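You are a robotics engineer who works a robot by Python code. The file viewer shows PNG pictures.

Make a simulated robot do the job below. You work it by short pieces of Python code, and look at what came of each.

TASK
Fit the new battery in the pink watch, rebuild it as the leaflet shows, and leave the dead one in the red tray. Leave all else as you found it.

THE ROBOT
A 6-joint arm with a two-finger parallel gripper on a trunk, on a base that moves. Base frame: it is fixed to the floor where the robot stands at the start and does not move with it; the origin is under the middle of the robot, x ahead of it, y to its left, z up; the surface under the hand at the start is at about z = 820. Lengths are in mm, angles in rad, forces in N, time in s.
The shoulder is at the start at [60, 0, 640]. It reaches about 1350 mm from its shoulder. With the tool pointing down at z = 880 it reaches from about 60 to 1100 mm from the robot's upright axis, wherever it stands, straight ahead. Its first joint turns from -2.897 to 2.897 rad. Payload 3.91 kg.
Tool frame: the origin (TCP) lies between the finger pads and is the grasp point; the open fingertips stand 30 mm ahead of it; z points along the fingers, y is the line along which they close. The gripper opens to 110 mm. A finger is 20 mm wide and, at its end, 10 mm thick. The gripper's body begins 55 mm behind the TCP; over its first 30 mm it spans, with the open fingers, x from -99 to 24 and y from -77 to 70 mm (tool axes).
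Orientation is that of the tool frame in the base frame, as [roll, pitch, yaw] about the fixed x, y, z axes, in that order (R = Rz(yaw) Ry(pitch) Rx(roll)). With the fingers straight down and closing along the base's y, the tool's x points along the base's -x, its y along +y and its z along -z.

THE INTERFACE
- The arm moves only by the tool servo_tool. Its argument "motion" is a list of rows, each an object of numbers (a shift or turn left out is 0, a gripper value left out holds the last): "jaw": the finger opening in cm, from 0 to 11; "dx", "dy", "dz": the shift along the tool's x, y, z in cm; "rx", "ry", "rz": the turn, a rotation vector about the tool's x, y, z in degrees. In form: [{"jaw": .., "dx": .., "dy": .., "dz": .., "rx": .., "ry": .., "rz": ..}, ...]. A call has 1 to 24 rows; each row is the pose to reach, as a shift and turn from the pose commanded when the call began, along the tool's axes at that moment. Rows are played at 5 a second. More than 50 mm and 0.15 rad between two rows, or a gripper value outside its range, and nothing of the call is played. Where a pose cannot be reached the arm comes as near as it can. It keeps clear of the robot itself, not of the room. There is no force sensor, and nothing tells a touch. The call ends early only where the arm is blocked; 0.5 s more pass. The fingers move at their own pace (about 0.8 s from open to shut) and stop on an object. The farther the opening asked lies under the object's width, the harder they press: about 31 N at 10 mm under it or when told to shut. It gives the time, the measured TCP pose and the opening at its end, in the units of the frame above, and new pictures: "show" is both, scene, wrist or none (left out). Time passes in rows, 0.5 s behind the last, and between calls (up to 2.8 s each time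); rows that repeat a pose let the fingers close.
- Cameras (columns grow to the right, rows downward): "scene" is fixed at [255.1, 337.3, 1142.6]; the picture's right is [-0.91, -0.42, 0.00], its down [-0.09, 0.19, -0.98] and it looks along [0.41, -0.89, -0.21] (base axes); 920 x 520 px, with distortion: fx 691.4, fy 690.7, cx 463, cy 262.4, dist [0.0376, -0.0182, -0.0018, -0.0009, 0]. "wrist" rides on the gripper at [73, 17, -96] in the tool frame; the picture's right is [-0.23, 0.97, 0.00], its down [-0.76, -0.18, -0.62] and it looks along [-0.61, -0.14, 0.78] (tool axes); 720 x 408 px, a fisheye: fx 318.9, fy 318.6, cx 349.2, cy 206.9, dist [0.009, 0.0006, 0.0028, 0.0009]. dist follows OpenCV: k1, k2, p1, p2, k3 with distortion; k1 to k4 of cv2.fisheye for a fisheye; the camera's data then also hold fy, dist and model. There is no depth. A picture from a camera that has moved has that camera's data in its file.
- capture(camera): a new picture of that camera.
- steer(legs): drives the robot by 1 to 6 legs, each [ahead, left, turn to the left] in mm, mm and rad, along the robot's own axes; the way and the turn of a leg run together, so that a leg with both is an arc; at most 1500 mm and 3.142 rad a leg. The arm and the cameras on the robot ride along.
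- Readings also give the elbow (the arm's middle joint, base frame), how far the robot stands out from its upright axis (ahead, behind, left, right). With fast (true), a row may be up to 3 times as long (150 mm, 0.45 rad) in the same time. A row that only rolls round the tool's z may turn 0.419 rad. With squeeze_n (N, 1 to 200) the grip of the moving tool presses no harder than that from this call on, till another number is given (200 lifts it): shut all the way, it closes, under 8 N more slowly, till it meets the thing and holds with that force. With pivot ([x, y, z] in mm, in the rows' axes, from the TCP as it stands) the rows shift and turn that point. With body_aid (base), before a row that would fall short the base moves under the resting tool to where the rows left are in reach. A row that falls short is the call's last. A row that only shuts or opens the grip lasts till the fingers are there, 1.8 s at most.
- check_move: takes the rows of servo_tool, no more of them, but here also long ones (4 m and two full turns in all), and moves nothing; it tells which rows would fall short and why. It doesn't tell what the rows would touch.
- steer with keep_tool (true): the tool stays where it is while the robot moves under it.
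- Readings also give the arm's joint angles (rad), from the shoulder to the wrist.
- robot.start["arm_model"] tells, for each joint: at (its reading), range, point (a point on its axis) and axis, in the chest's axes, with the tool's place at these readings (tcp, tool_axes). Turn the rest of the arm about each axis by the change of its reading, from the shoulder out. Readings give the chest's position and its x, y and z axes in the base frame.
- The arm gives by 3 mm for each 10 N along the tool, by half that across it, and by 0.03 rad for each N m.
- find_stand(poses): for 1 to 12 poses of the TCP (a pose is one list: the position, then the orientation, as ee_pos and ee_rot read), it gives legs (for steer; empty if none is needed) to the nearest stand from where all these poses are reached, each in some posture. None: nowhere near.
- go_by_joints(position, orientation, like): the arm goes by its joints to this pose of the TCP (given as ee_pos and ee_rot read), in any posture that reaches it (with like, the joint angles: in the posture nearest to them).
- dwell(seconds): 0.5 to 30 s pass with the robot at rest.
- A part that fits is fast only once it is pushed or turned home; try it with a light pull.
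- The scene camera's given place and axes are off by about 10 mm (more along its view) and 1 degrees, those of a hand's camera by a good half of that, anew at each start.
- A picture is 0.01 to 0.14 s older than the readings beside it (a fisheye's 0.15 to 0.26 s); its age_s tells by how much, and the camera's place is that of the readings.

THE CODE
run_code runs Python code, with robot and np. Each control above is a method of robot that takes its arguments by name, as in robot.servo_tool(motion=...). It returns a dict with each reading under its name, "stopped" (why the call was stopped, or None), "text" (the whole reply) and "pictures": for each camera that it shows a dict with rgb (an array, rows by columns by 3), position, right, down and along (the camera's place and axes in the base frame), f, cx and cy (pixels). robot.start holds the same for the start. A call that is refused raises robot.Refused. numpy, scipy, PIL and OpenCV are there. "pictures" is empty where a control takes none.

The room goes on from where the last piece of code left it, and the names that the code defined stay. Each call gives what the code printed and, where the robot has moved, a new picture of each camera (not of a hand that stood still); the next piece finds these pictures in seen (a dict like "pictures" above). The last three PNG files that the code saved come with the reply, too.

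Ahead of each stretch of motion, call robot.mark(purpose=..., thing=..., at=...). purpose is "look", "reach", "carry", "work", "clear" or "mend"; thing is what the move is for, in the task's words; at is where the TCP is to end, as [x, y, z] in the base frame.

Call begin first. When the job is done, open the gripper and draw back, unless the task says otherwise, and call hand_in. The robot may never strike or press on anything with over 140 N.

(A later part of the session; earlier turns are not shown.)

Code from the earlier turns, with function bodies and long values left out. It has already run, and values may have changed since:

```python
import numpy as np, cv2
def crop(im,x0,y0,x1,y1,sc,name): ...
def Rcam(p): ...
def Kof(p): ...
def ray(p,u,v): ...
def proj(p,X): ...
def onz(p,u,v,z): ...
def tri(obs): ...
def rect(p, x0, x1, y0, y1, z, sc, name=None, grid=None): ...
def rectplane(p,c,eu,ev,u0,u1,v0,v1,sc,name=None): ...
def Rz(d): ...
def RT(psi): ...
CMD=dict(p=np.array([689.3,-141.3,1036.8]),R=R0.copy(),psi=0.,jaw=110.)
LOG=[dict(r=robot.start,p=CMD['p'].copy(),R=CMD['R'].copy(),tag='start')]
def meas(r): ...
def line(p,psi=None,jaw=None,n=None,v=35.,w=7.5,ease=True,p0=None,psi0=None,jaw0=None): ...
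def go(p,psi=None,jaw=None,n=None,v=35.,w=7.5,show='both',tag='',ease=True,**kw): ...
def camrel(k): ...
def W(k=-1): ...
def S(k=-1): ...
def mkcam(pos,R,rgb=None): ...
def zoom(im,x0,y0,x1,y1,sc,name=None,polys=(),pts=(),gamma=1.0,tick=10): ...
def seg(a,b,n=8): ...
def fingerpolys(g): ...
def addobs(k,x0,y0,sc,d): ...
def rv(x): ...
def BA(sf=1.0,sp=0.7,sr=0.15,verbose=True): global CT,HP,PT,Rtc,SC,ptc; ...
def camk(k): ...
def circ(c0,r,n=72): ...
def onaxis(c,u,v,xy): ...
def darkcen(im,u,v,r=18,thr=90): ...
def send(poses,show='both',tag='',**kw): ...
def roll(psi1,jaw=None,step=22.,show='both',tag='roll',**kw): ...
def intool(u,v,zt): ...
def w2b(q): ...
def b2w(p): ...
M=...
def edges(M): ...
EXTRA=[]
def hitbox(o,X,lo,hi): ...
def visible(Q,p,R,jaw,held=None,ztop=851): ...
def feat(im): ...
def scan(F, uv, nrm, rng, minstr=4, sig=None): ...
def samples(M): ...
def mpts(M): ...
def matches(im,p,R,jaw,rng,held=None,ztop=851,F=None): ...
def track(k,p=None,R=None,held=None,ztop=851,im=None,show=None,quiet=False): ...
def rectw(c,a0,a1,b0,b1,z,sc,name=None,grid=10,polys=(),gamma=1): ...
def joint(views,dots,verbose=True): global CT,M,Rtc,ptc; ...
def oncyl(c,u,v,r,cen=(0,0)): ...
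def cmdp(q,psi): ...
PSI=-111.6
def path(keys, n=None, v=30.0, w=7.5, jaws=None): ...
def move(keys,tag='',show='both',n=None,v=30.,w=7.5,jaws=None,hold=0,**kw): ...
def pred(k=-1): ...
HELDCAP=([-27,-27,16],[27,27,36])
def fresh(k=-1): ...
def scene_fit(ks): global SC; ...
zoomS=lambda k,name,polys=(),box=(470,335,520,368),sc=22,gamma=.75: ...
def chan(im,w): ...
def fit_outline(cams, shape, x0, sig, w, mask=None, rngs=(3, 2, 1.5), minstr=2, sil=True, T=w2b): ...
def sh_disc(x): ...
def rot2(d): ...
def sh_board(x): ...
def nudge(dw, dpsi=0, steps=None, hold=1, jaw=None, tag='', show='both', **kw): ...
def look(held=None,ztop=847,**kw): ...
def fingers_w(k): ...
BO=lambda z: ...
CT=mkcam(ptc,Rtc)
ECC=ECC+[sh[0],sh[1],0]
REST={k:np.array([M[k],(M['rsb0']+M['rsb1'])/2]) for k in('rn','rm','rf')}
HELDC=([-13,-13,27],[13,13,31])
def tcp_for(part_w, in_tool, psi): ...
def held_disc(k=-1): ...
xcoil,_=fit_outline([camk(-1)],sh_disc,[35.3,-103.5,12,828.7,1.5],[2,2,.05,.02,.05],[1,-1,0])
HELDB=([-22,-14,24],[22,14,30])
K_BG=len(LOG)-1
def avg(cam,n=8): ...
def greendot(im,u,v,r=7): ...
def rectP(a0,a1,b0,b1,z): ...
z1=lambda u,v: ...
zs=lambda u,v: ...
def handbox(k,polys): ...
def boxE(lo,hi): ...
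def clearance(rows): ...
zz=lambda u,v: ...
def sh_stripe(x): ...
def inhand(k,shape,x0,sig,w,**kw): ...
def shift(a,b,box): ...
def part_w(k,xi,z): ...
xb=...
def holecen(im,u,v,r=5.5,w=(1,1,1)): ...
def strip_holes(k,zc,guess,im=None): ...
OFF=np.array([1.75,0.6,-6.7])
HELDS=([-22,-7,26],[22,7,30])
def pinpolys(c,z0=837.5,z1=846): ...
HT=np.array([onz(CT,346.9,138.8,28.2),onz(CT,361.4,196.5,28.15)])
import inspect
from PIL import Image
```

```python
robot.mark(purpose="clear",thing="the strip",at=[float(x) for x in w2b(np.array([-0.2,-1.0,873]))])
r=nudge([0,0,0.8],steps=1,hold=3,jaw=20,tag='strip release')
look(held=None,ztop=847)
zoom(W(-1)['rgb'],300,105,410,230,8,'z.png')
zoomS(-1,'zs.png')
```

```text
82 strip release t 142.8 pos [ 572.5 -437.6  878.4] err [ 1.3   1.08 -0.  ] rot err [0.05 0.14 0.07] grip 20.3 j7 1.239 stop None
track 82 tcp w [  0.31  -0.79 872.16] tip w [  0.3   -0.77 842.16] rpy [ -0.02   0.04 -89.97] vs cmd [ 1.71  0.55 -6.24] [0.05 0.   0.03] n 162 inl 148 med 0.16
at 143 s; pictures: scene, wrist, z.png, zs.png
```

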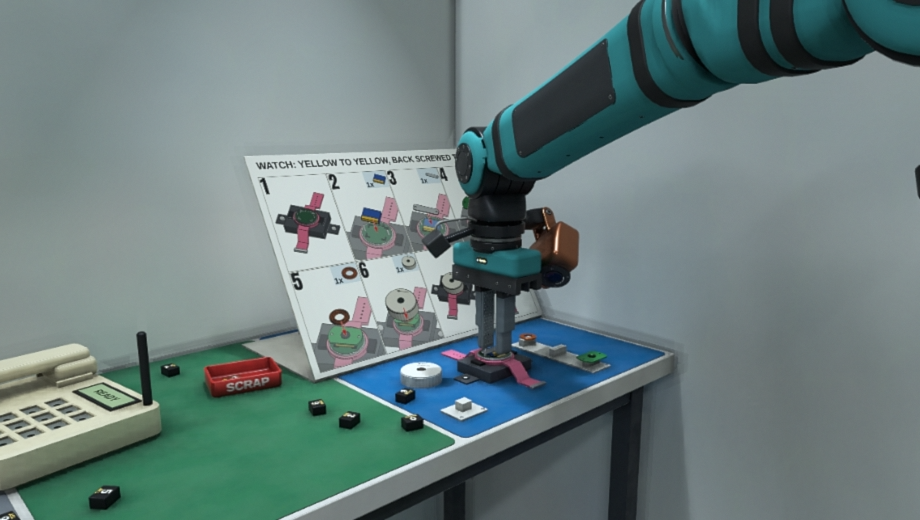

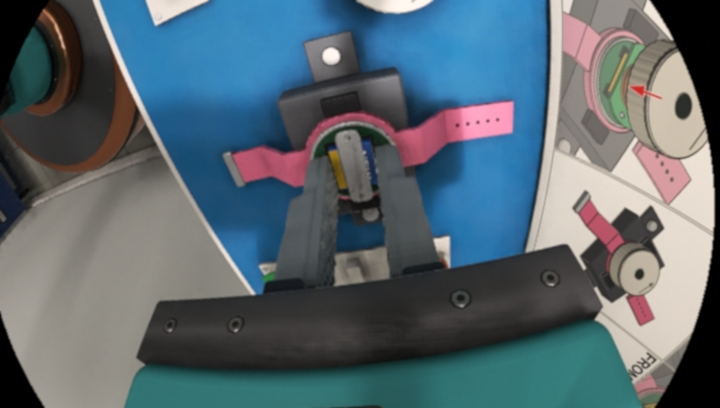

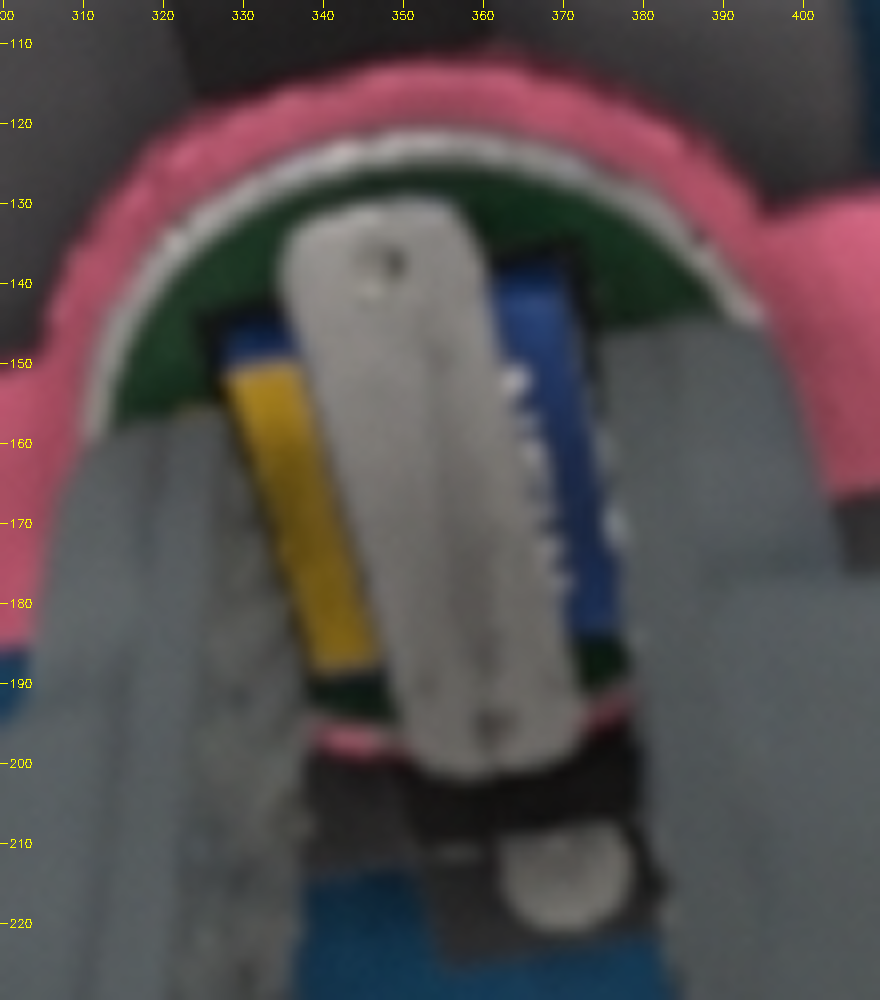

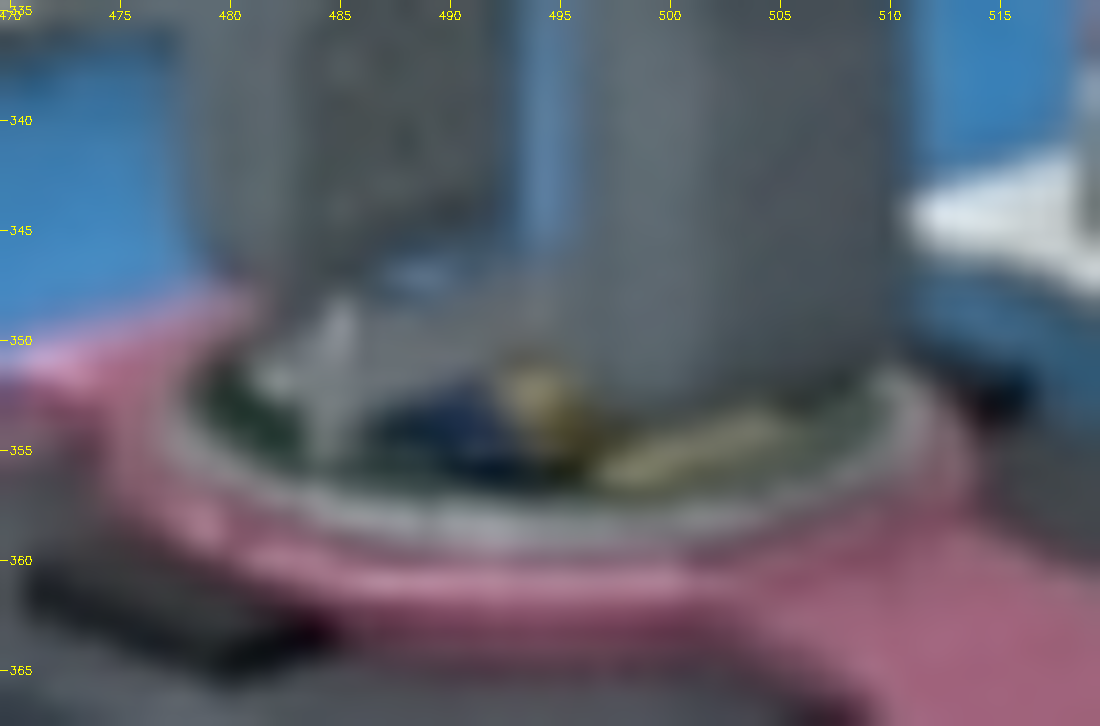

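```python
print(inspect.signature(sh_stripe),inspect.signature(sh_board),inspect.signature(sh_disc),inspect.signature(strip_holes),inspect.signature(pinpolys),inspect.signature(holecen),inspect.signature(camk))
print(sorted(HP.keys()))
for k in range(69,83):
    if k in HP:
        p,R=HP[k][:2]
        print(k,LOG[k]['tag'],b2w(p).round(2), LOG[k]['r'].get('gripper',None) if 'gripper' in LOG[k]['r'] else '')
print(LOG[-1]['r'].keys())
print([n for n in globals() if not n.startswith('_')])
```

```text
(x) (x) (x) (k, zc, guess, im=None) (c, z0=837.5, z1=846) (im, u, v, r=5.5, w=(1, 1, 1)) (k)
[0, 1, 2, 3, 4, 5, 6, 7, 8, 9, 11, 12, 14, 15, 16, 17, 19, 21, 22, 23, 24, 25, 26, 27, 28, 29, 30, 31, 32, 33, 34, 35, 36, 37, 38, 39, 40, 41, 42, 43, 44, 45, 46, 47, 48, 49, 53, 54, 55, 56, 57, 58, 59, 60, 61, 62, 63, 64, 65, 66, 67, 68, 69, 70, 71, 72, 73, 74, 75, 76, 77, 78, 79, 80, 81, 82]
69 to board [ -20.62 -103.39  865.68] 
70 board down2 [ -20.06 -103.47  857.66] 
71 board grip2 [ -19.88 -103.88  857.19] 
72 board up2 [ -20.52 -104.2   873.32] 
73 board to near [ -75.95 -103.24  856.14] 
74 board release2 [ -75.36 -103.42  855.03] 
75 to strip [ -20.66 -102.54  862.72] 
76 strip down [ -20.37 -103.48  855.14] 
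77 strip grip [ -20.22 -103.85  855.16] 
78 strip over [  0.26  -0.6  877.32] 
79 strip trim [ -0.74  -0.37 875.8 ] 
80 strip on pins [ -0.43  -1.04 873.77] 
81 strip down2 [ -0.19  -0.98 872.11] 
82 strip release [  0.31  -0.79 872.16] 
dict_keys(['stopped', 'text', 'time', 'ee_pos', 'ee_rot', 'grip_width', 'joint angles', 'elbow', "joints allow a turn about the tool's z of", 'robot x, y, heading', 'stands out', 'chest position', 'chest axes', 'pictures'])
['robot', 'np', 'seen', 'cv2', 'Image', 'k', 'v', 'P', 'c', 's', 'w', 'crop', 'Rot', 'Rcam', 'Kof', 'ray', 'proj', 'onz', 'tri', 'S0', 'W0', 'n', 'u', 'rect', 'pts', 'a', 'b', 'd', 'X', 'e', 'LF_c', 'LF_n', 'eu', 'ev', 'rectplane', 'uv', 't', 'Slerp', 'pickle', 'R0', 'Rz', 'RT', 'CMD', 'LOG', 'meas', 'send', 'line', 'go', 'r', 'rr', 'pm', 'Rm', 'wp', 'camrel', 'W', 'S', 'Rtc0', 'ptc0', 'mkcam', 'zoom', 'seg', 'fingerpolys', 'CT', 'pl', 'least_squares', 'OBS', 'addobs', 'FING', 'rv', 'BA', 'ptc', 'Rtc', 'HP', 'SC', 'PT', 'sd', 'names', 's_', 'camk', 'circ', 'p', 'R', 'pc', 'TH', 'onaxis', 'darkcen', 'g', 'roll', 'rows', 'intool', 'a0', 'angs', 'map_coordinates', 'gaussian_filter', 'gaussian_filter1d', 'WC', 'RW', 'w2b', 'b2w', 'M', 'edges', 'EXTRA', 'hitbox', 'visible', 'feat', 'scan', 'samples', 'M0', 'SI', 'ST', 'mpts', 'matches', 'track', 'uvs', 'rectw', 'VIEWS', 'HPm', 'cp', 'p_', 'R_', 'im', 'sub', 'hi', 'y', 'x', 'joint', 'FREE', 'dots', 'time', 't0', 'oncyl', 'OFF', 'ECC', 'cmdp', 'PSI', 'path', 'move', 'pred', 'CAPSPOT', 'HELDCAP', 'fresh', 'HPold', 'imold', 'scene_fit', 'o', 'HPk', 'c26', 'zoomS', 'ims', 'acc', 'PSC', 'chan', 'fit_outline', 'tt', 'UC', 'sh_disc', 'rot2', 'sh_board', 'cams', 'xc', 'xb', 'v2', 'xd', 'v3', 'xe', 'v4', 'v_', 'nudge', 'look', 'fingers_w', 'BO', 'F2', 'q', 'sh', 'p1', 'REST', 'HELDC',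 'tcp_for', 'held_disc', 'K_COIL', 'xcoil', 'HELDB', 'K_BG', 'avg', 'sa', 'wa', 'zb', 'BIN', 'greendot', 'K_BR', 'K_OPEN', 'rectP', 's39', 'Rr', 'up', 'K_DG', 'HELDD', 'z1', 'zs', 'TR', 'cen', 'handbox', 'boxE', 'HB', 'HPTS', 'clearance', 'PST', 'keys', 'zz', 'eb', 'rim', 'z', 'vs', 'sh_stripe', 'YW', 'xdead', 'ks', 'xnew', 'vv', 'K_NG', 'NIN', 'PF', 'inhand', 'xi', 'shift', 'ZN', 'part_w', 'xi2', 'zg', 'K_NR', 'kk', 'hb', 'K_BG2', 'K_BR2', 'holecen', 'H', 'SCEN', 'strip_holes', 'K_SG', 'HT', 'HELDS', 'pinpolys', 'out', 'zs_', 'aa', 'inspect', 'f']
at 143 s; pictures: none, as the robot has not moved
```

```python
import traceback
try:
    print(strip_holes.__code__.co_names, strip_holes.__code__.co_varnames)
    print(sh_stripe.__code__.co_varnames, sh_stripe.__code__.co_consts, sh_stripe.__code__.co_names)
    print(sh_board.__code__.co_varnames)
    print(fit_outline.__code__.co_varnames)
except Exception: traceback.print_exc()
print(HT, xb, xcoil)
for k in (74,75):
    zoom(W(k)['rgb'],200,80,480,260,4,f'z{k}.png')
zoom(W(78)['rgb'],240,220,480,320,5,'z78.png')
```

```text
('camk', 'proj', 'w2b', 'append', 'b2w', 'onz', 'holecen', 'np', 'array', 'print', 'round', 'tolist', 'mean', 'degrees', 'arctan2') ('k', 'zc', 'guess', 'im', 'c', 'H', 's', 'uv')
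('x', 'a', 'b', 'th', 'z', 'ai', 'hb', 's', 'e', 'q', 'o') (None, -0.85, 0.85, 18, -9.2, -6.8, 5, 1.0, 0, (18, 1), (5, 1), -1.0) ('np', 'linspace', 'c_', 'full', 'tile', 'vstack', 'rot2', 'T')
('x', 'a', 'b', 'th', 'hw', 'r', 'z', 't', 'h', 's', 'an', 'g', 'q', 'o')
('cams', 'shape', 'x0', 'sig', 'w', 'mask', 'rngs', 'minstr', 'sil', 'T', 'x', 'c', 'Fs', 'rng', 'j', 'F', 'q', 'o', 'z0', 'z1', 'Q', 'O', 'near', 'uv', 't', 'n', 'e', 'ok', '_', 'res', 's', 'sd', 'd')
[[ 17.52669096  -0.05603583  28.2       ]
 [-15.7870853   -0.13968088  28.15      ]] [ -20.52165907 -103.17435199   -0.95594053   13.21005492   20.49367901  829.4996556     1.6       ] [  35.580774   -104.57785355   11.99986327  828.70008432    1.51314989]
at 143 s; pictures: z74.png, z75.png, z78.png
```

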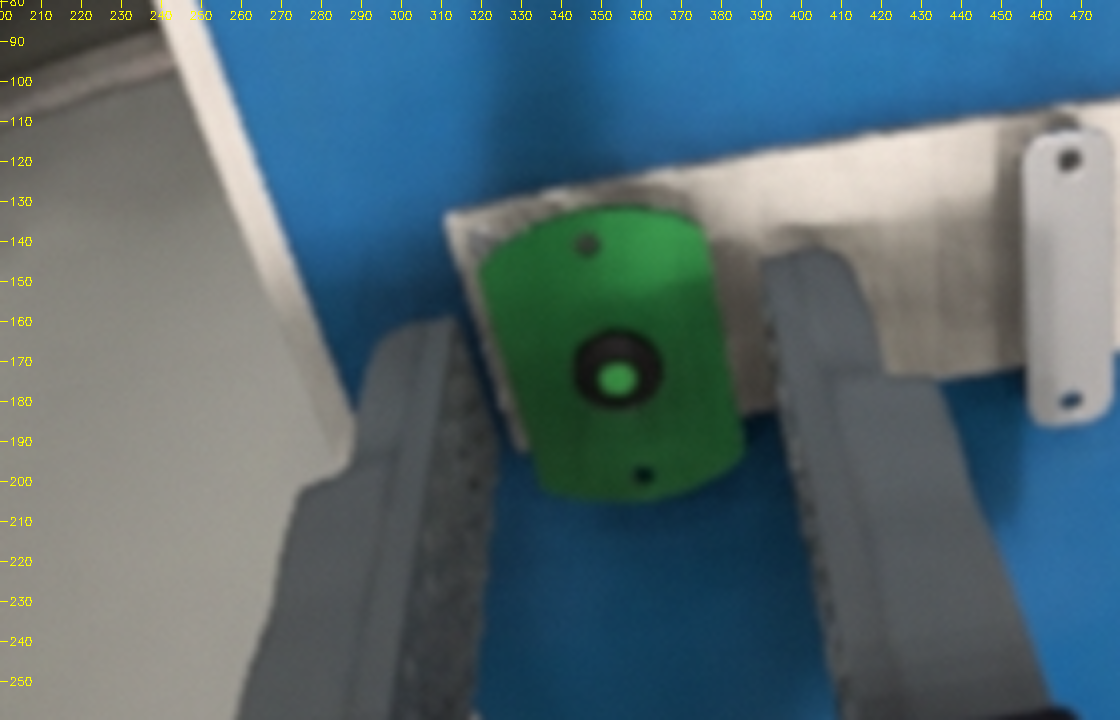

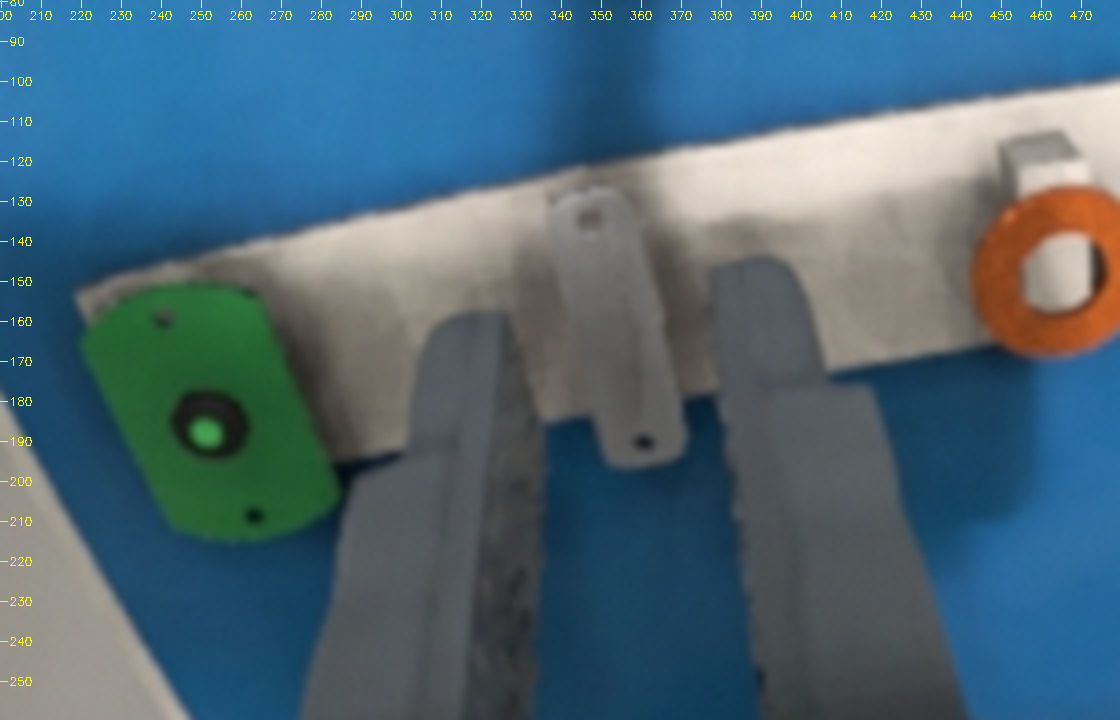

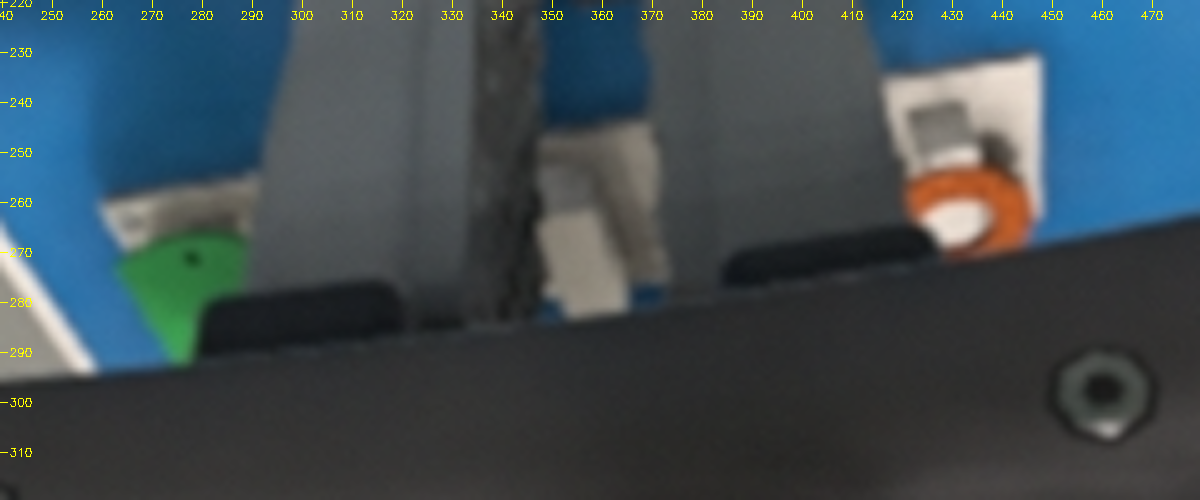

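```python
cams=[camk(k) for k in (74,75,76,77)]
try:
    xb2=fit_outline(cams,sh_board,[-75.9,-103,0,13.25,21,828.45,1.9],[3,3,5,0.3,0.5,1.0,0.01],[-.5,1,0],sil=False)
    print(xb2)
except Exception: traceback.print_exc()
for k,(u,v) in ((74,(354,174.5)),(75,(251.5,188))):
    g=greendot(W(k)['rgb'],u,v); print(k,g,b2w(onz(camk(k),*g[:2],831.35)).round(2))
for k,hs in ((74,((346.5,141),(360.7,198.5))),(75,((240.5,159.5),(263.3,208.7)))):
    for (u,v) in hs:
        h=holecen(W(k)['rgb'],u,v,w=(0,1,0)); print(k,np.round(h,2),b2w(onz(camk(k),*h[:2],828.0)).round(2))
# strip outline
def sh_strip(x):
    a,b,th,hw,hl,z=x
    s=np.linspace(-0.75,0.75,14); e=np.linspace(-0.45,0.45,4)
    q=np.vstack([np.c_[np.full(14,hw),s*hl],np.c_[np.full(14,-hw),s*hl],np.c_[e*hw,np.full(4,hl)],np.c_[e*hw,np.full(4,-hl)]])
    o=np.vstack([np.tile([1,0],(14,1)),np.tile([-1,0],(14,1)),np.tile([0,1],(4,1)),np.tile([0,-1],(4,1))])
    return q,o
print(sh_board([0,0,0,13,21,828,2])[2:] , sh_board([0,0,0,13,21,828,2])[0].shape)
```

```text
9658406, 191.16051468],
       [272.04417403, 188.92352292],
       [270.96081975, 186.63064355],
       [269.92318643, 184.29243982],
       [268.99937633, 181.87917434],
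       [268.06316851, 179.44666066],
       [267.06571328, 177.0162725 ],
       [265.66721275, 174.73596526],
       [264.44620544, 172.35285541],
       [263.3433197 , 169.89345071],
       [262.20994948, 167.42252324],
       [261.09081307, 164.92082518],
       [236.88706843, 217.38320142],
       [235.82665178, 215.37138723],
       [234.85439864, 213.2885371 ],
       [233.62289198, 211.32728595],
       [232.41326105, 209.33123332],
       [231.44692847, 207.17896477],
       [230.31180839, 205.09739077],
       [229.17941145, 202.99207036],
       [227.99746935, 200.89145705],
       [226.97259107, 198.68354092],
       [225.87255004, 196.49451386],
       [224.53095652, 194.41333008],
       [223.33051383, 192.23391189],
       [222.38689611, 189.89562055],
       [220.95137919, 187.7974636 ],
       [219.80953331, 185.52128964],
       [218.68393615, 183.21512352],
       [217.31789355, 181.01377521],
       [216.2401377 , 178.63983169],
       [215.09341373, 176.28105717],
       [214.63345834, 170.79314289],
       [216.04026861, 168.50160955],
       [218.49117838, 167.10367186],
       [220.24985536, 164.981862  ],
       [222.74792237, 163.68400653],
       [225.36514562, 162.57913948],
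       [227.86231132, 161.10016677],
       [230.55236952, 159.73357227],
       [233.56255723, 159.06514733],
       [236.67603912, 158.60134833],
       [239.87593196, 158.30079163],
       [243.15315004, 158.32598386],
       [246.48549168, 158.45168146],
       [249.91776278, 158.4481683 ],
       [253.27682541, 159.25760342],
       [256.56625523, 160.37862752],
       [241.53211189, 220.61686106],
       [244.39725937, 221.40726463],
       [247.29153358, 222.00991379],
       [250.16342244, 222.709276  ],
       [253.09034667, 222.76878523],
       [255.97600878, 222.90432677],
       [258.83789546, 222.87924884],
       [261.6604824 , 222.65357497],
       [264.33380626, 221.8035605 ],
       [266.97313685, 221.11497618],
       [269.51961882, 220.26227455],
       [271.99886346, 219.32414224],
       [274.22205247, 217.95474473],
       [276.48013907, 216.71811356],
       [278.47732876, 215.14578284],
       [280.16533702, 213.28597609]])), (array([[280.54010193, 208.13767692],
       [279.57707151, 206.0103227 ],
       [278.60678342, 203.86157432],
       [277.62926629, 201.69133785],
       [276.64455308, 199.49952651],
       [275.65268121, 197.28606094],
       [274.65369268, 195.05086963],
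       [273.64763423, 192.79388923],
       [272.63455744, 190.51506494],
       [271.61451887, 188.2143509 ],
       [270.58758016, 185.89171052],
       [269.55380821, 183.54711687],
       [268.51327521, 181.18055308],
       [267.46605884, 178.79201267],
       [266.4122423 , 176.38149998],
       [265.35191448, 173.94903049],
       [264.28517   , 171.49463121],
       [263.21210935, 169.01834104],
       [262.13283892, 166.52021116],
       [261.04747114, 164.00030531],
       [236.90396887, 216.43338716],
       [235.79713246, 214.44425136],
       [234.68379288, 212.43649372],
       [233.56401731, 210.41005305],
       [232.43787743, 208.36487412],
       [231.30544955, 206.30090787],
       [230.16681464, 204.21811168],
       [229.02205847, 202.11644961],
       [227.87127163, 199.99589264],
       [226.71454966, 197.85641895],
       [225.55199307, 195.69801412],
       [224.38370744, 193.52067144],
       [223.20980347, 191.32439211],
       [222.03039701, 189.1091855 ],
       [220.84560914, 186.87506941],
       [219.6555662 , 184.62207029],
       [218.4603998 , 182.35022346],
       [217.2602469 , 180.05957337],
       [216.05524976, 177.75017384],
       [214.845556  , 175.4220882 ],
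       [214.63013943, 170.09609214],
       [216.20693474, 167.9898644 ],
       [218.02244803, 166.02554718],
       [220.06749592, 164.22032648],
       [222.33067456, 162.59062652],
       [224.79834158, 161.15187823],
       [227.45463338, 159.91828136],
       [230.28152179, 158.90256598],
       [233.25891374, 158.11575989],
       [236.36479602, 157.5669688 ],
       [239.57542596, 157.26317721],
       [242.86556713, 157.20907709],
       [246.2087669 , 157.40693186],
       [249.57767129, 157.85648192],
       [252.94437011, 158.55489679],
       [256.28076396, 159.49677749],
       [241.21935088, 219.98214213],
       [244.09015822, 220.78375278],
       [246.98880501, 221.40747422],
       [249.89983222, 221.84986157],
       [252.80765958, 222.10818259],
       [255.69660876, 222.18042758],
       [258.5509281 , 222.0653234 ],
       [261.35482001, 221.76235203],
       [264.09247217, 221.27177341],
       [266.74809346, 220.59465273],
       [269.30595589, 219.7328919 ],
       [271.7504436 , 218.68926482],
       [274.06611005, 217.46745601],
       [276.23774448, 216.07210201],
       [278.25044868, 214.50883441],
       [280.08972496, 212.78432359]]), array([[280.88296982, 207.9843809 ],
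       [280.01746671, 205.81340617],
       [278.80846563, 203.77284436],
       [277.56838615, 201.72097489],
       [276.58672902, 199.52778916],
       [275.55423853, 197.33249177],
       [274.6154156 , 195.07040314],
       [273.72323099, 192.76276588],
       [272.77227852, 190.45652102],
       [271.7221221 , 188.16935966],
       [270.63064295, 185.87539035],
       [269.66551433, 183.50068998],
       [268.64534838, 181.12537571],
       [267.75920573, 178.66655699],
       [266.76185995, 176.23181733],
       [265.55374531, 173.86413615],
       [264.35209143, 171.46855977],
       [262.95600435, 169.13210386],
       [261.85937757, 166.64115591],
       [260.68722238, 164.15822725],
       [236.74668352, 216.51795333],
       [235.58256489, 214.56037923],
       [234.6289145 , 212.46386682],
       [233.57004141, 210.40377188],
       [232.16655437, 208.51107167],
       [231.25612864, 206.3250367 ],
       [230.08309021, 204.26094966],
       [228.91792557, 202.17024767],
       [227.89967694, 199.97772716],
       [226.70292178, 197.85994002],
       [225.60737452, 195.66551665],
       [224.4781264 , 193.46740672],
       [223.17740991, 191.33898423],
       [222.03434043, 189.10442012],
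       [220.93303565, 186.82614599],
       [219.58696419, 184.65558271],
       [218.5064091 , 182.32343109],
       [217.25974031, 180.0572023 ],
       [216.10371921, 177.72230319],
       [214.92757004, 175.37692851],
       [214.43782146, 169.96294756],
       [216.05712989, 167.860472  ],
       [218.08949493, 166.08908902],
       [219.81841593, 163.90229062],
       [222.39304842, 162.68007156],
       [224.84375184, 161.23093317],
       [227.63950169, 160.35887171],
       [230.39908005, 159.26809182],
       [233.27845108, 158.18660949],
       [236.3663716 , 157.54914457],
       [239.57827714, 157.24209945],
       [242.8736655 , 157.02260916],
       [246.25677426, 156.95199294],
       [249.66048405, 157.39529711],
       [253.00268662, 158.3341203 ],
       [256.24284928, 159.62870402],
       [241.23633388, 219.91480735],
       [244.08140271, 220.80314924],
       [246.98564557, 221.40334927],
       [249.91885638, 221.65981443],
       [252.79408251, 222.2784097 ],
       [255.69384889, 222.32666828],
       [258.55335068, 222.15004381],
       [261.35181025, 221.76808516],
       [264.10186492, 221.33301291],
       [266.72731988, 220.53742645],
       [269.33973876, 219.83208461],
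       [271.81945823, 218.84296359],
       [273.97867843, 217.3246928 ],
       [276.25206507, 216.09866846],
       [278.36519336, 214.64895424],
       [280.16724324, 212.86453972]]))])
74 [353.95980078 174.24590893] [ -75.95 -102.42  831.35]
75 [251.05403498 187.9213395 ] [ -75.9  -102.46  831.35]
74 [346.05 141.06] [-76.13 -86.38 828.  ]
74 [360.34 198.48] [ -76.23 -119.54  828.  ]
75 [240.29 159.81] [-76.48 -86.73 828.  ]
75 [263.19 208.5 ] [ -76.33 -119.33  828.  ]
(826, 828) (72, 2)
at 143 s; pictures: none, as the robot has not moved
```

```python
for k in (69,70,73,74,75,76):
    print(k,(HP[k][0]-LOG[k]['p']).round(2), (b2w(HP[k][0])-b2w(LOG[k]['p'])).round(2), (b2w(HP[k][0])-b2w(np.array(LOG[k]['r']['ee_pos']))).round(2))
print(b2w(cmdp(np.array([-76,-102.9,855.9]),PSI))-np.array([-76,-102.9,855.9]))
robot.mark(purpose="reach",thing="the board",at=[float(x) for x in w2b(np.array([-76,-102.9,856.0]))])
r=move([([0.3,-0.8,886],PSI),([-20,-28,890],PSI),([-70,-95,882],PSI),([-76,-102.9,868],PSI),([-76,-102.9,856.0],PSI)],v=[12,30,30,16,7],tag='to board3',jaws=[(0.3,35)],hold=3)
look(held=None,ztop=847)
zoom(W(-1)['rgb'],260,100,460,240,6,'z.png')
```

```text
69 [ 1.07  0.69 -6.92] [ 0.74  1.04 -6.92] [ 0.88 -1.72 -4.72]
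70 [ 1.6   0.51 -5.84] [ 1.3   1.06 -5.84] [ 1.09 -0.65 -5.84]
73 [ 0.78  0.93 -5.26] [ 0.38  1.16 -5.26] [-0.23 -1.07 -5.66]
74 [ 1.26  0.55 -7.57] [ 0.97  0.97 -7.57] [ 0.54 -2.26 -6.37]
75 [ 1.15  1.08 -5.88] [ 0.67  1.43 -5.88] [-0.23 -1.18 -6.58]
76 [ 1.2   0.27 -6.66] [ 1.02  0.69 -6.66] [ 0.48 -0.99 -5.16]
[-1.02623412 -0.83208386  6.7       ]
83 to board3 t 145.1 pos [ 464.8 -503.   862.4] err [ 1.69  2.38 -0.3 ] rot err [0.05 0.14 0.07] grip 35.6 j7 1.052 stop None
track 83 tcp w [ -76.38 -102.39  856.42] tip w [ -76.48 -102.37  826.42] rpy [ -0.18   0.05 -89.96] vs cmd [ 1.09  1.01 -6.28] [0.12 0.14 0.04] n 155 inl 147 med 0.11
at 145 s; pictures: scene, wrist, z.png
```

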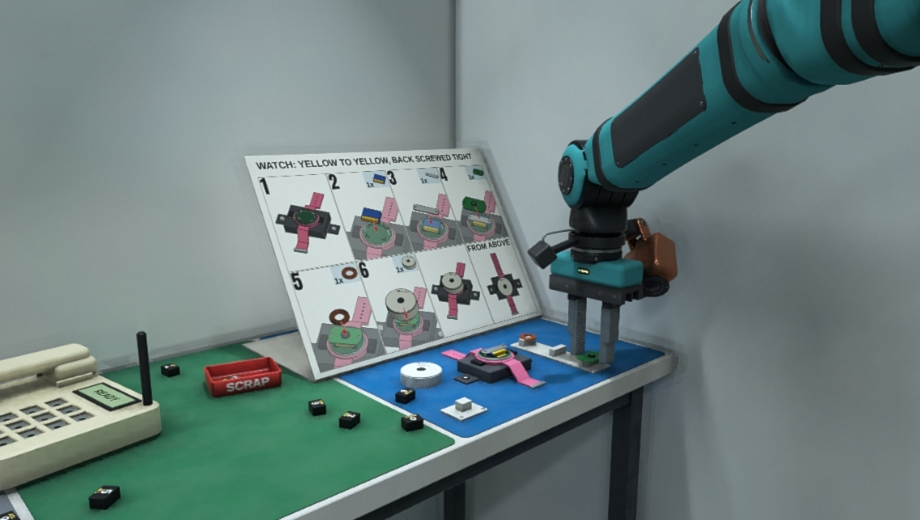

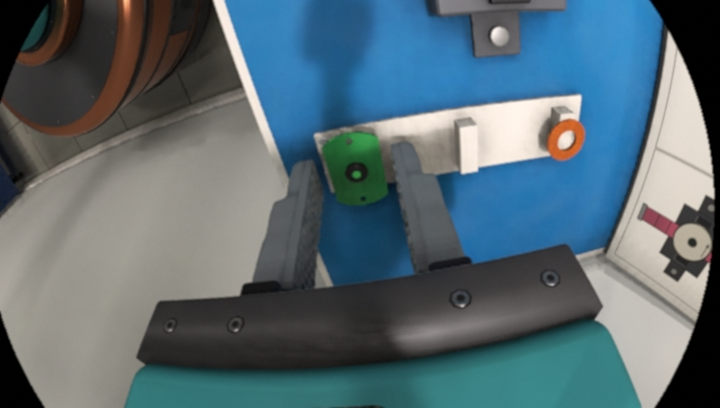

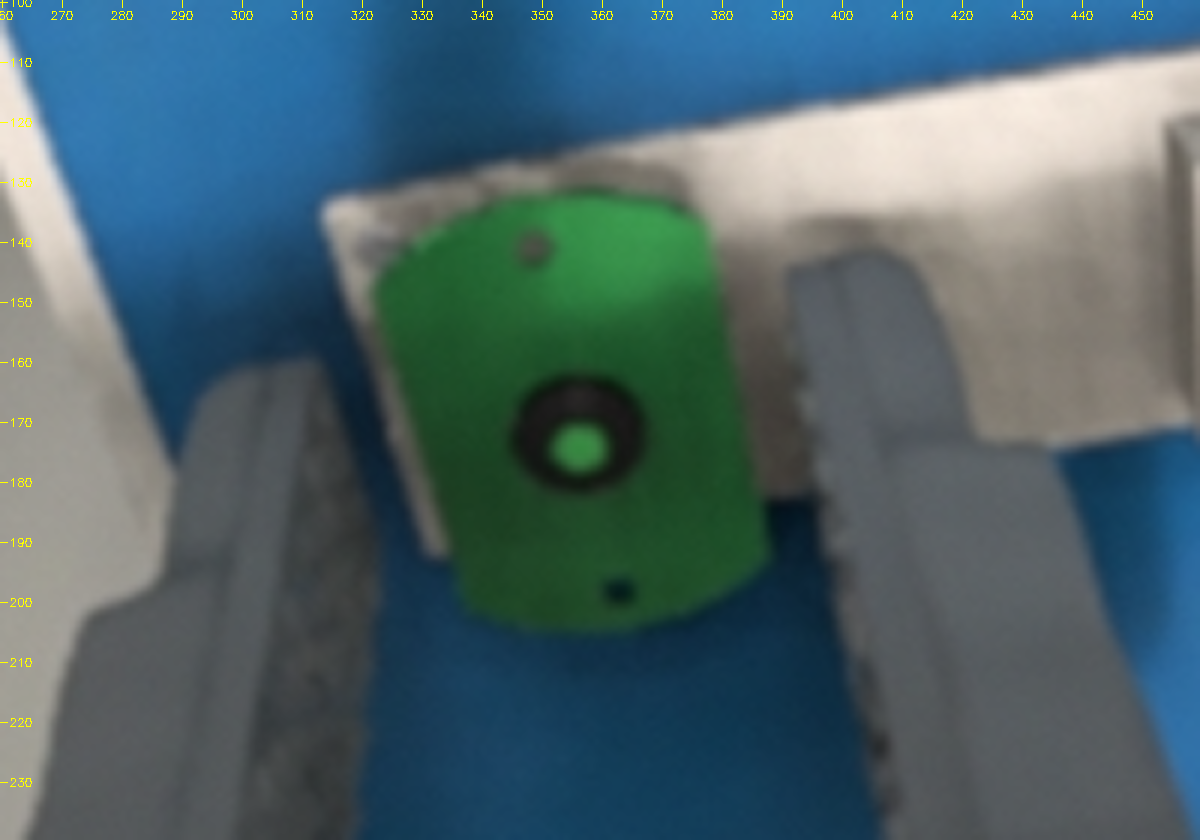

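```python
r=nudge([0.3,-0.2,-0.5],steps=1,hold=1,tag='board down3',show='none')
r=send([(CMD['p'],CMD['R'],0)]+[(CMD['p'],CMD['R'],0)]*2,tag='board grip3',squeeze_n=12)
look(held=HELDB,ztop=847)
K_BG3=len(LOG)-1
print(greendot(W(-1)['rgb'],355.5,174))
zoom(W(-1)['rgb'],280,110,430,230,7,'z.png')
sa=avg('scene',8)
def stripoly(z,a=-0.25,b=0.1):
    t=np.array([[6,18],[6,-18],[3,-20.5],[-3,-20.5],[-6,-18],[-6,18],[-3,20.5],[3,20.5],[6,18]],float)
    return np.c_[t[:,0]+a,t[:,1]+b,np.full(len(t),z)]
sim=sa['rgb'] if isinstance(sa,dict) else sa
zoom(sim,470,335,520,368,22,'zs.png',polys=[proj(SC,w2b(stripoly(842.7)))],gamma=0.75)
zoom(sim,470,335,520,368,22,'zs2.png',gamma=0.75)
```

```text
84 board down3 t 145.8 pos [ 464.4 -503.3  861.9] err [ 1.09  2.37 -0.3 ] rot err [0.05 0.14 0.07] grip 35.6 j7 1.051 stop None
85 board grip3 t 147.2 pos [ 464.  -503.5  860.6] err [ 0.69  2.17 -1.6 ] rot err [0.   0.16 0.01] grip 25.0 j7 1.052 stop None
track 85 tcp w [ -75.96 -102.71  855.82] tip w [ -76.11 -102.73  825.82] rpy [ -0.28  -0.05 -89.97] vs cmd [ 1.16  0.86 -6.38] [0.06 0.28 0.03] n 147 inl 138 med 0.1
[355.49288337 174.20075086]
at 147 s; pictures: scene, wrist, z.png, zs.png, zs2.png
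```

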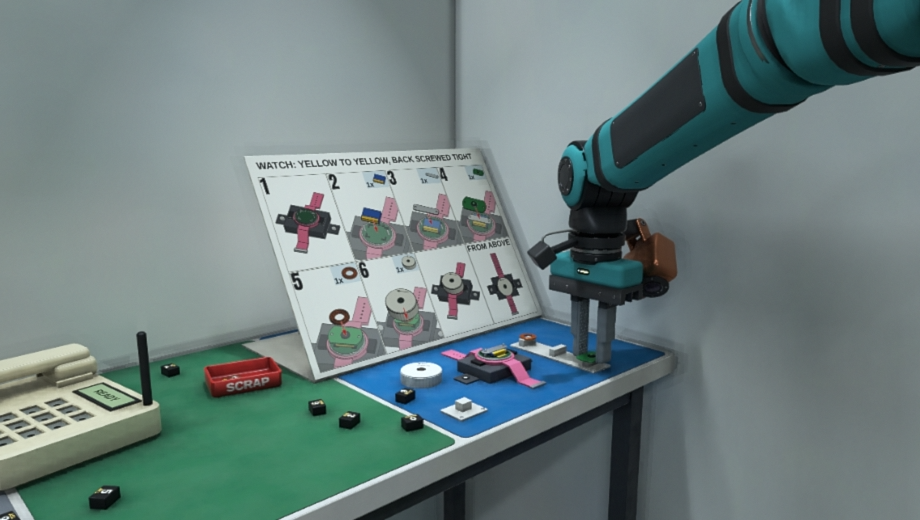

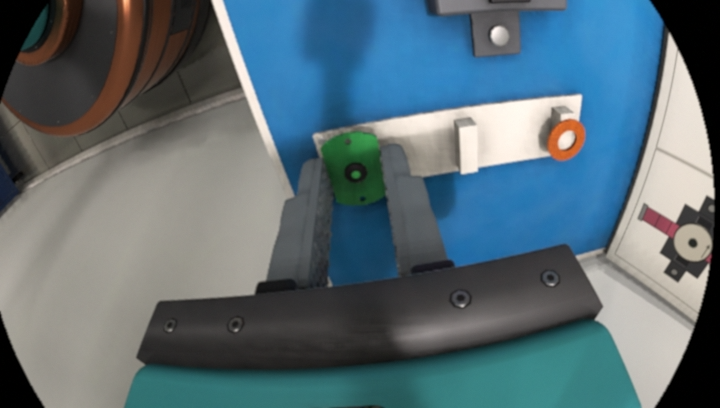

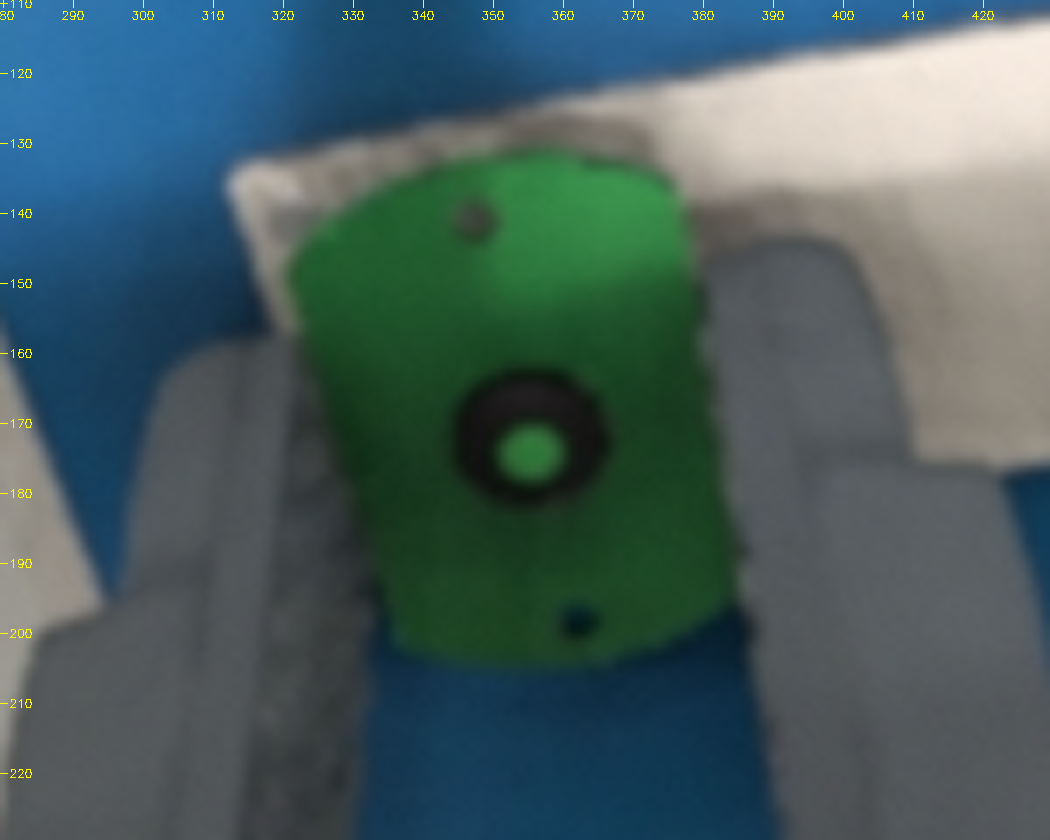

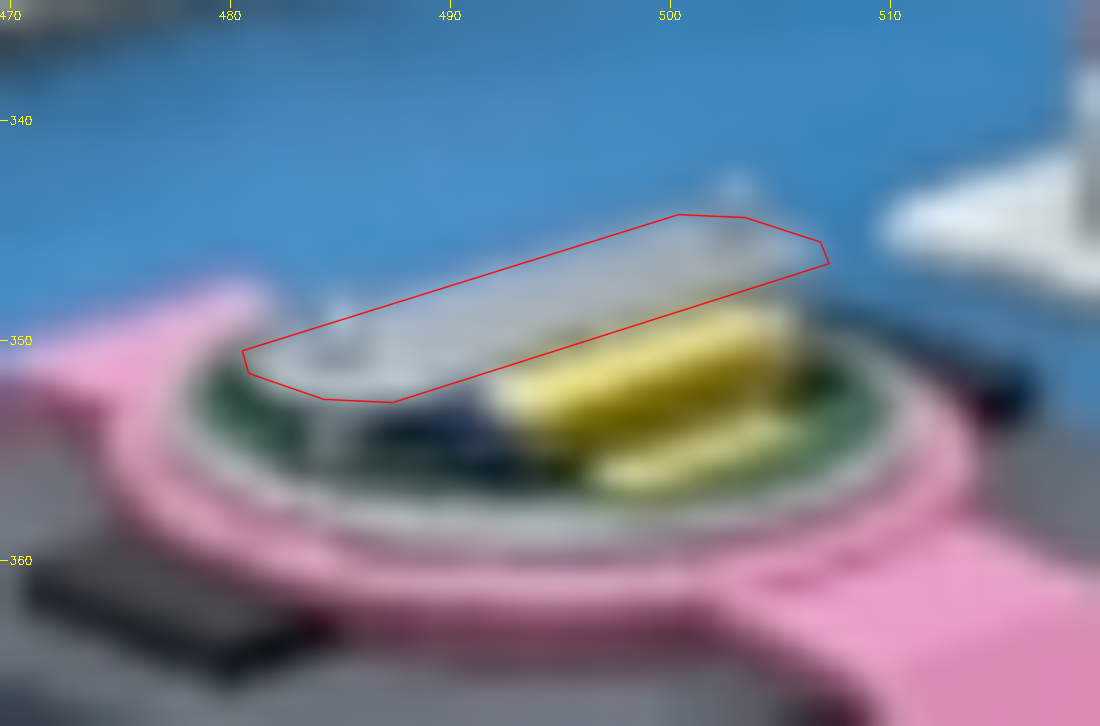

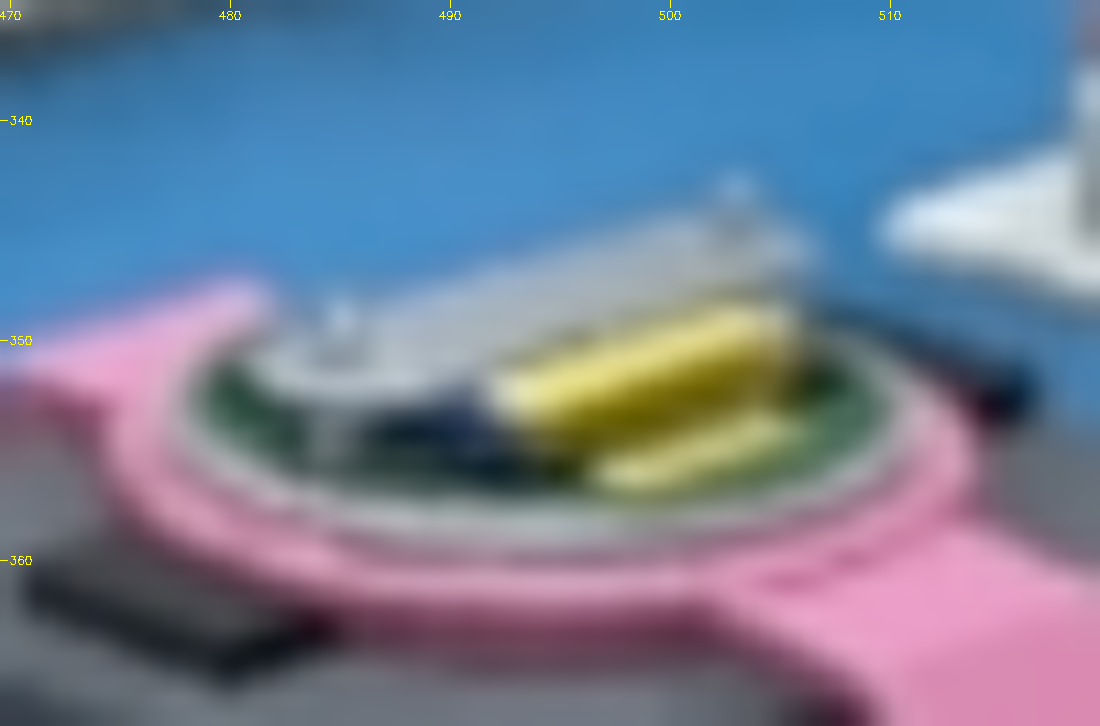

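```python
EXTRA[:]=[([22,-118,826.5],[49,-91,829])]
robot.mark(purpose="carry",thing="the board",at=[float(x) for x in w2b(np.array([-0.2,0.2,872.0]))])
r=move([([-76,-102.7,872],PSI),([-64,-86,886],PSI),([-8,-10,889],PSI),([-0.2,0.2,883],PSI),([-0.2,0.2,877.0],PSI)],v=[12,25,30,12,5],tag='board over',hold=3)
look(held=HELDB,ztop=847)
print(greendot(W(-1)['rgb'],355.5,174))
zoom(W(-1)['rgb'],300,105,410,230,8,'z.png',polys=pinpolys(camk(len(LOG)-1)))
zoomS(-1,'zs.png')
```

```text
86 board over t 149.7 pos [ 573.6 -435.9  883.1] err [ 2.06  1.52 -0.6 ] rot err [0.   0.16 0.01] grip 25.0 j7 1.243 stop None
track 86 tcp w [  0.42   0.42 877.68] tip w [  0.38   0.41 847.68] rpy [ -0.09  -0.02 -89.95] vs cmd [ 1.92  0.37 -6.02] [0.01 0.09 0.05] n 171 inl 152 med 0.16
[355.5102417  174.24498156]
at 150 s; pictures: scene, wrist, z.png, zs.png
```

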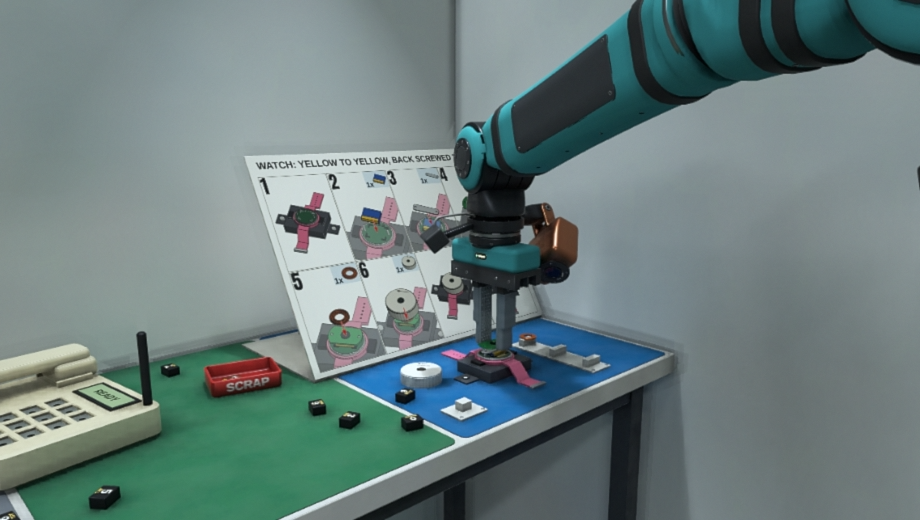

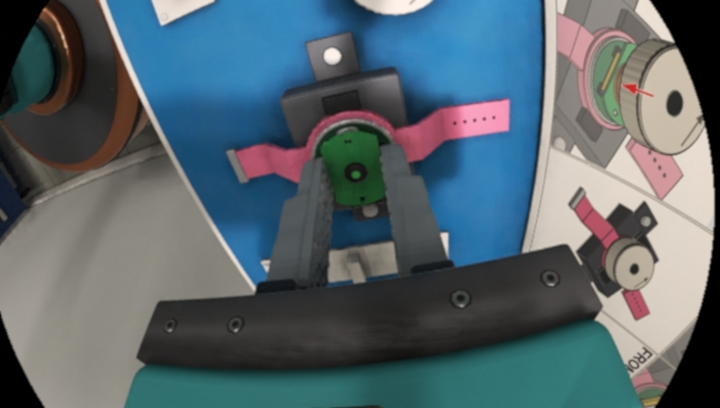

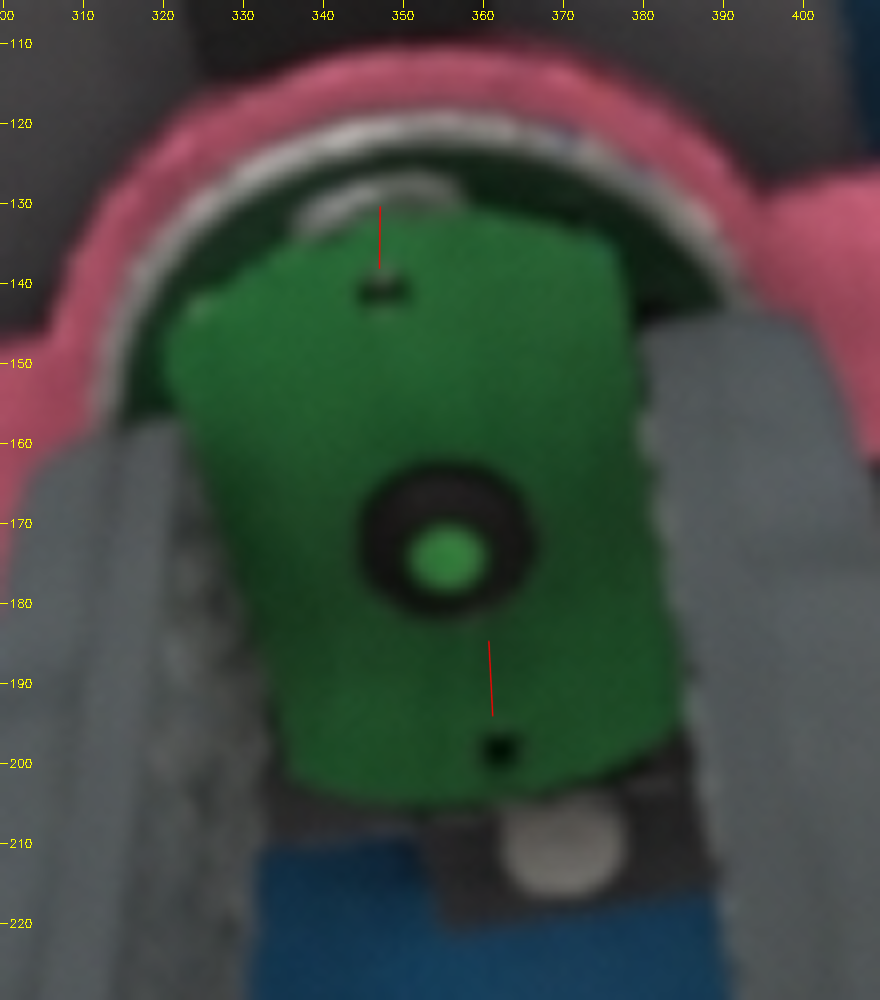

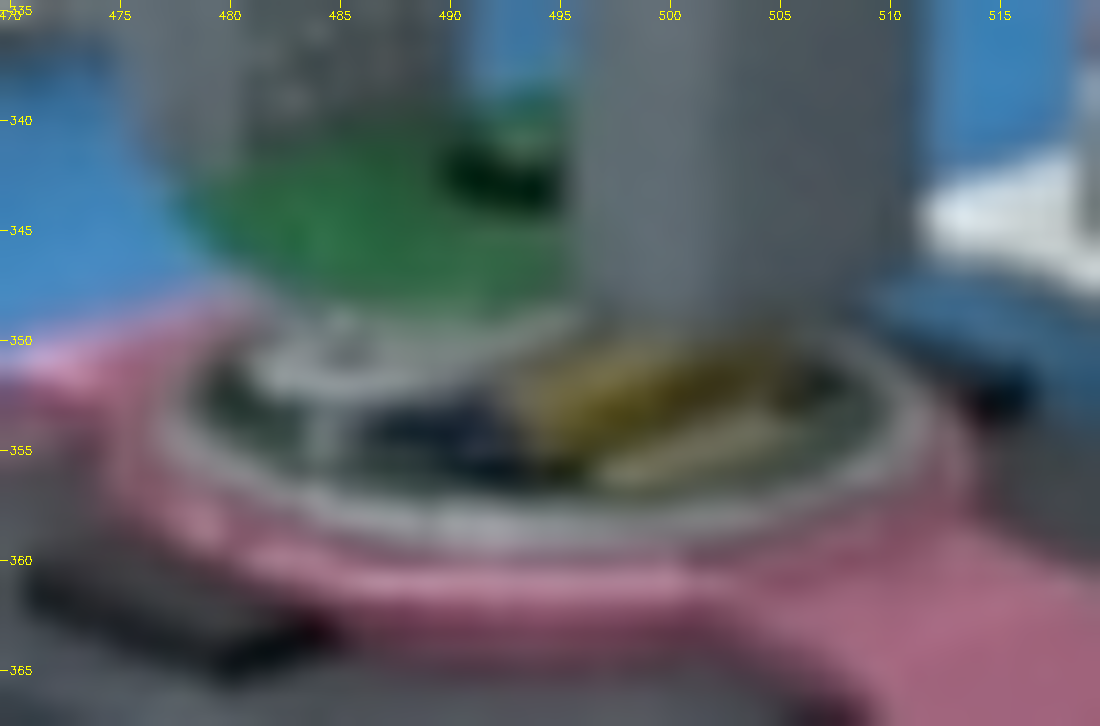

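```python
def toolpt(uv,zt):
    c=dict(CT)
    d=ray(c,*uv); p=c['position']
    return p+d*(zt-p[2])/d[2]
HB_T=[]
for (u,v) in ((347.5,141),(362,198.5)):
    h=holecen(W(85)['rgb'],u,v,w=(0,1,0)); HB_T.append(toolpt(h[:2],28.0)); print(h,HB_T[-1].round(2))
HB_T=np.array(HB_T)
DOT_T=toolpt((355.5,174.22),24.45); print(DOT_T)
def wpts(T,k=-1):
    k=k%len(LOG); p,R=HP[k][:2]
    return np.array([b2w(p+R@t) for t in np.atleast_2d(T)])
print(wpts(HB_T).round(2), wpts(DOT_T).round(2))
# the original seat
print('orig',K_BG, b2w(HP[K_BG][0]).round(2), wpts(toolpt((355.3,173.5),24.15),K_BG).round(2))
zoom(W(K_BG)['rgb'],300,105,410,230,8,'z.png',polys=pinpolys(camk(K_BG)))
```

```text
[346.89907579 141.76007394] [16.16 -0.37 28.  ]
[362.18212593 198.63033175] [-17.1  -0.   28. ]
[ 0.40253245  0.16960958 24.45      ]
[[ -0.01  16.57 849.68]
 [  0.39 -16.69 849.69]] [[  0.55   0.81 853.23]]
orig 37 [ -0.16  -0.34 871.65] [[  0.1    0.64 847.5 ]]
at 150 s; pictures: z.png
```

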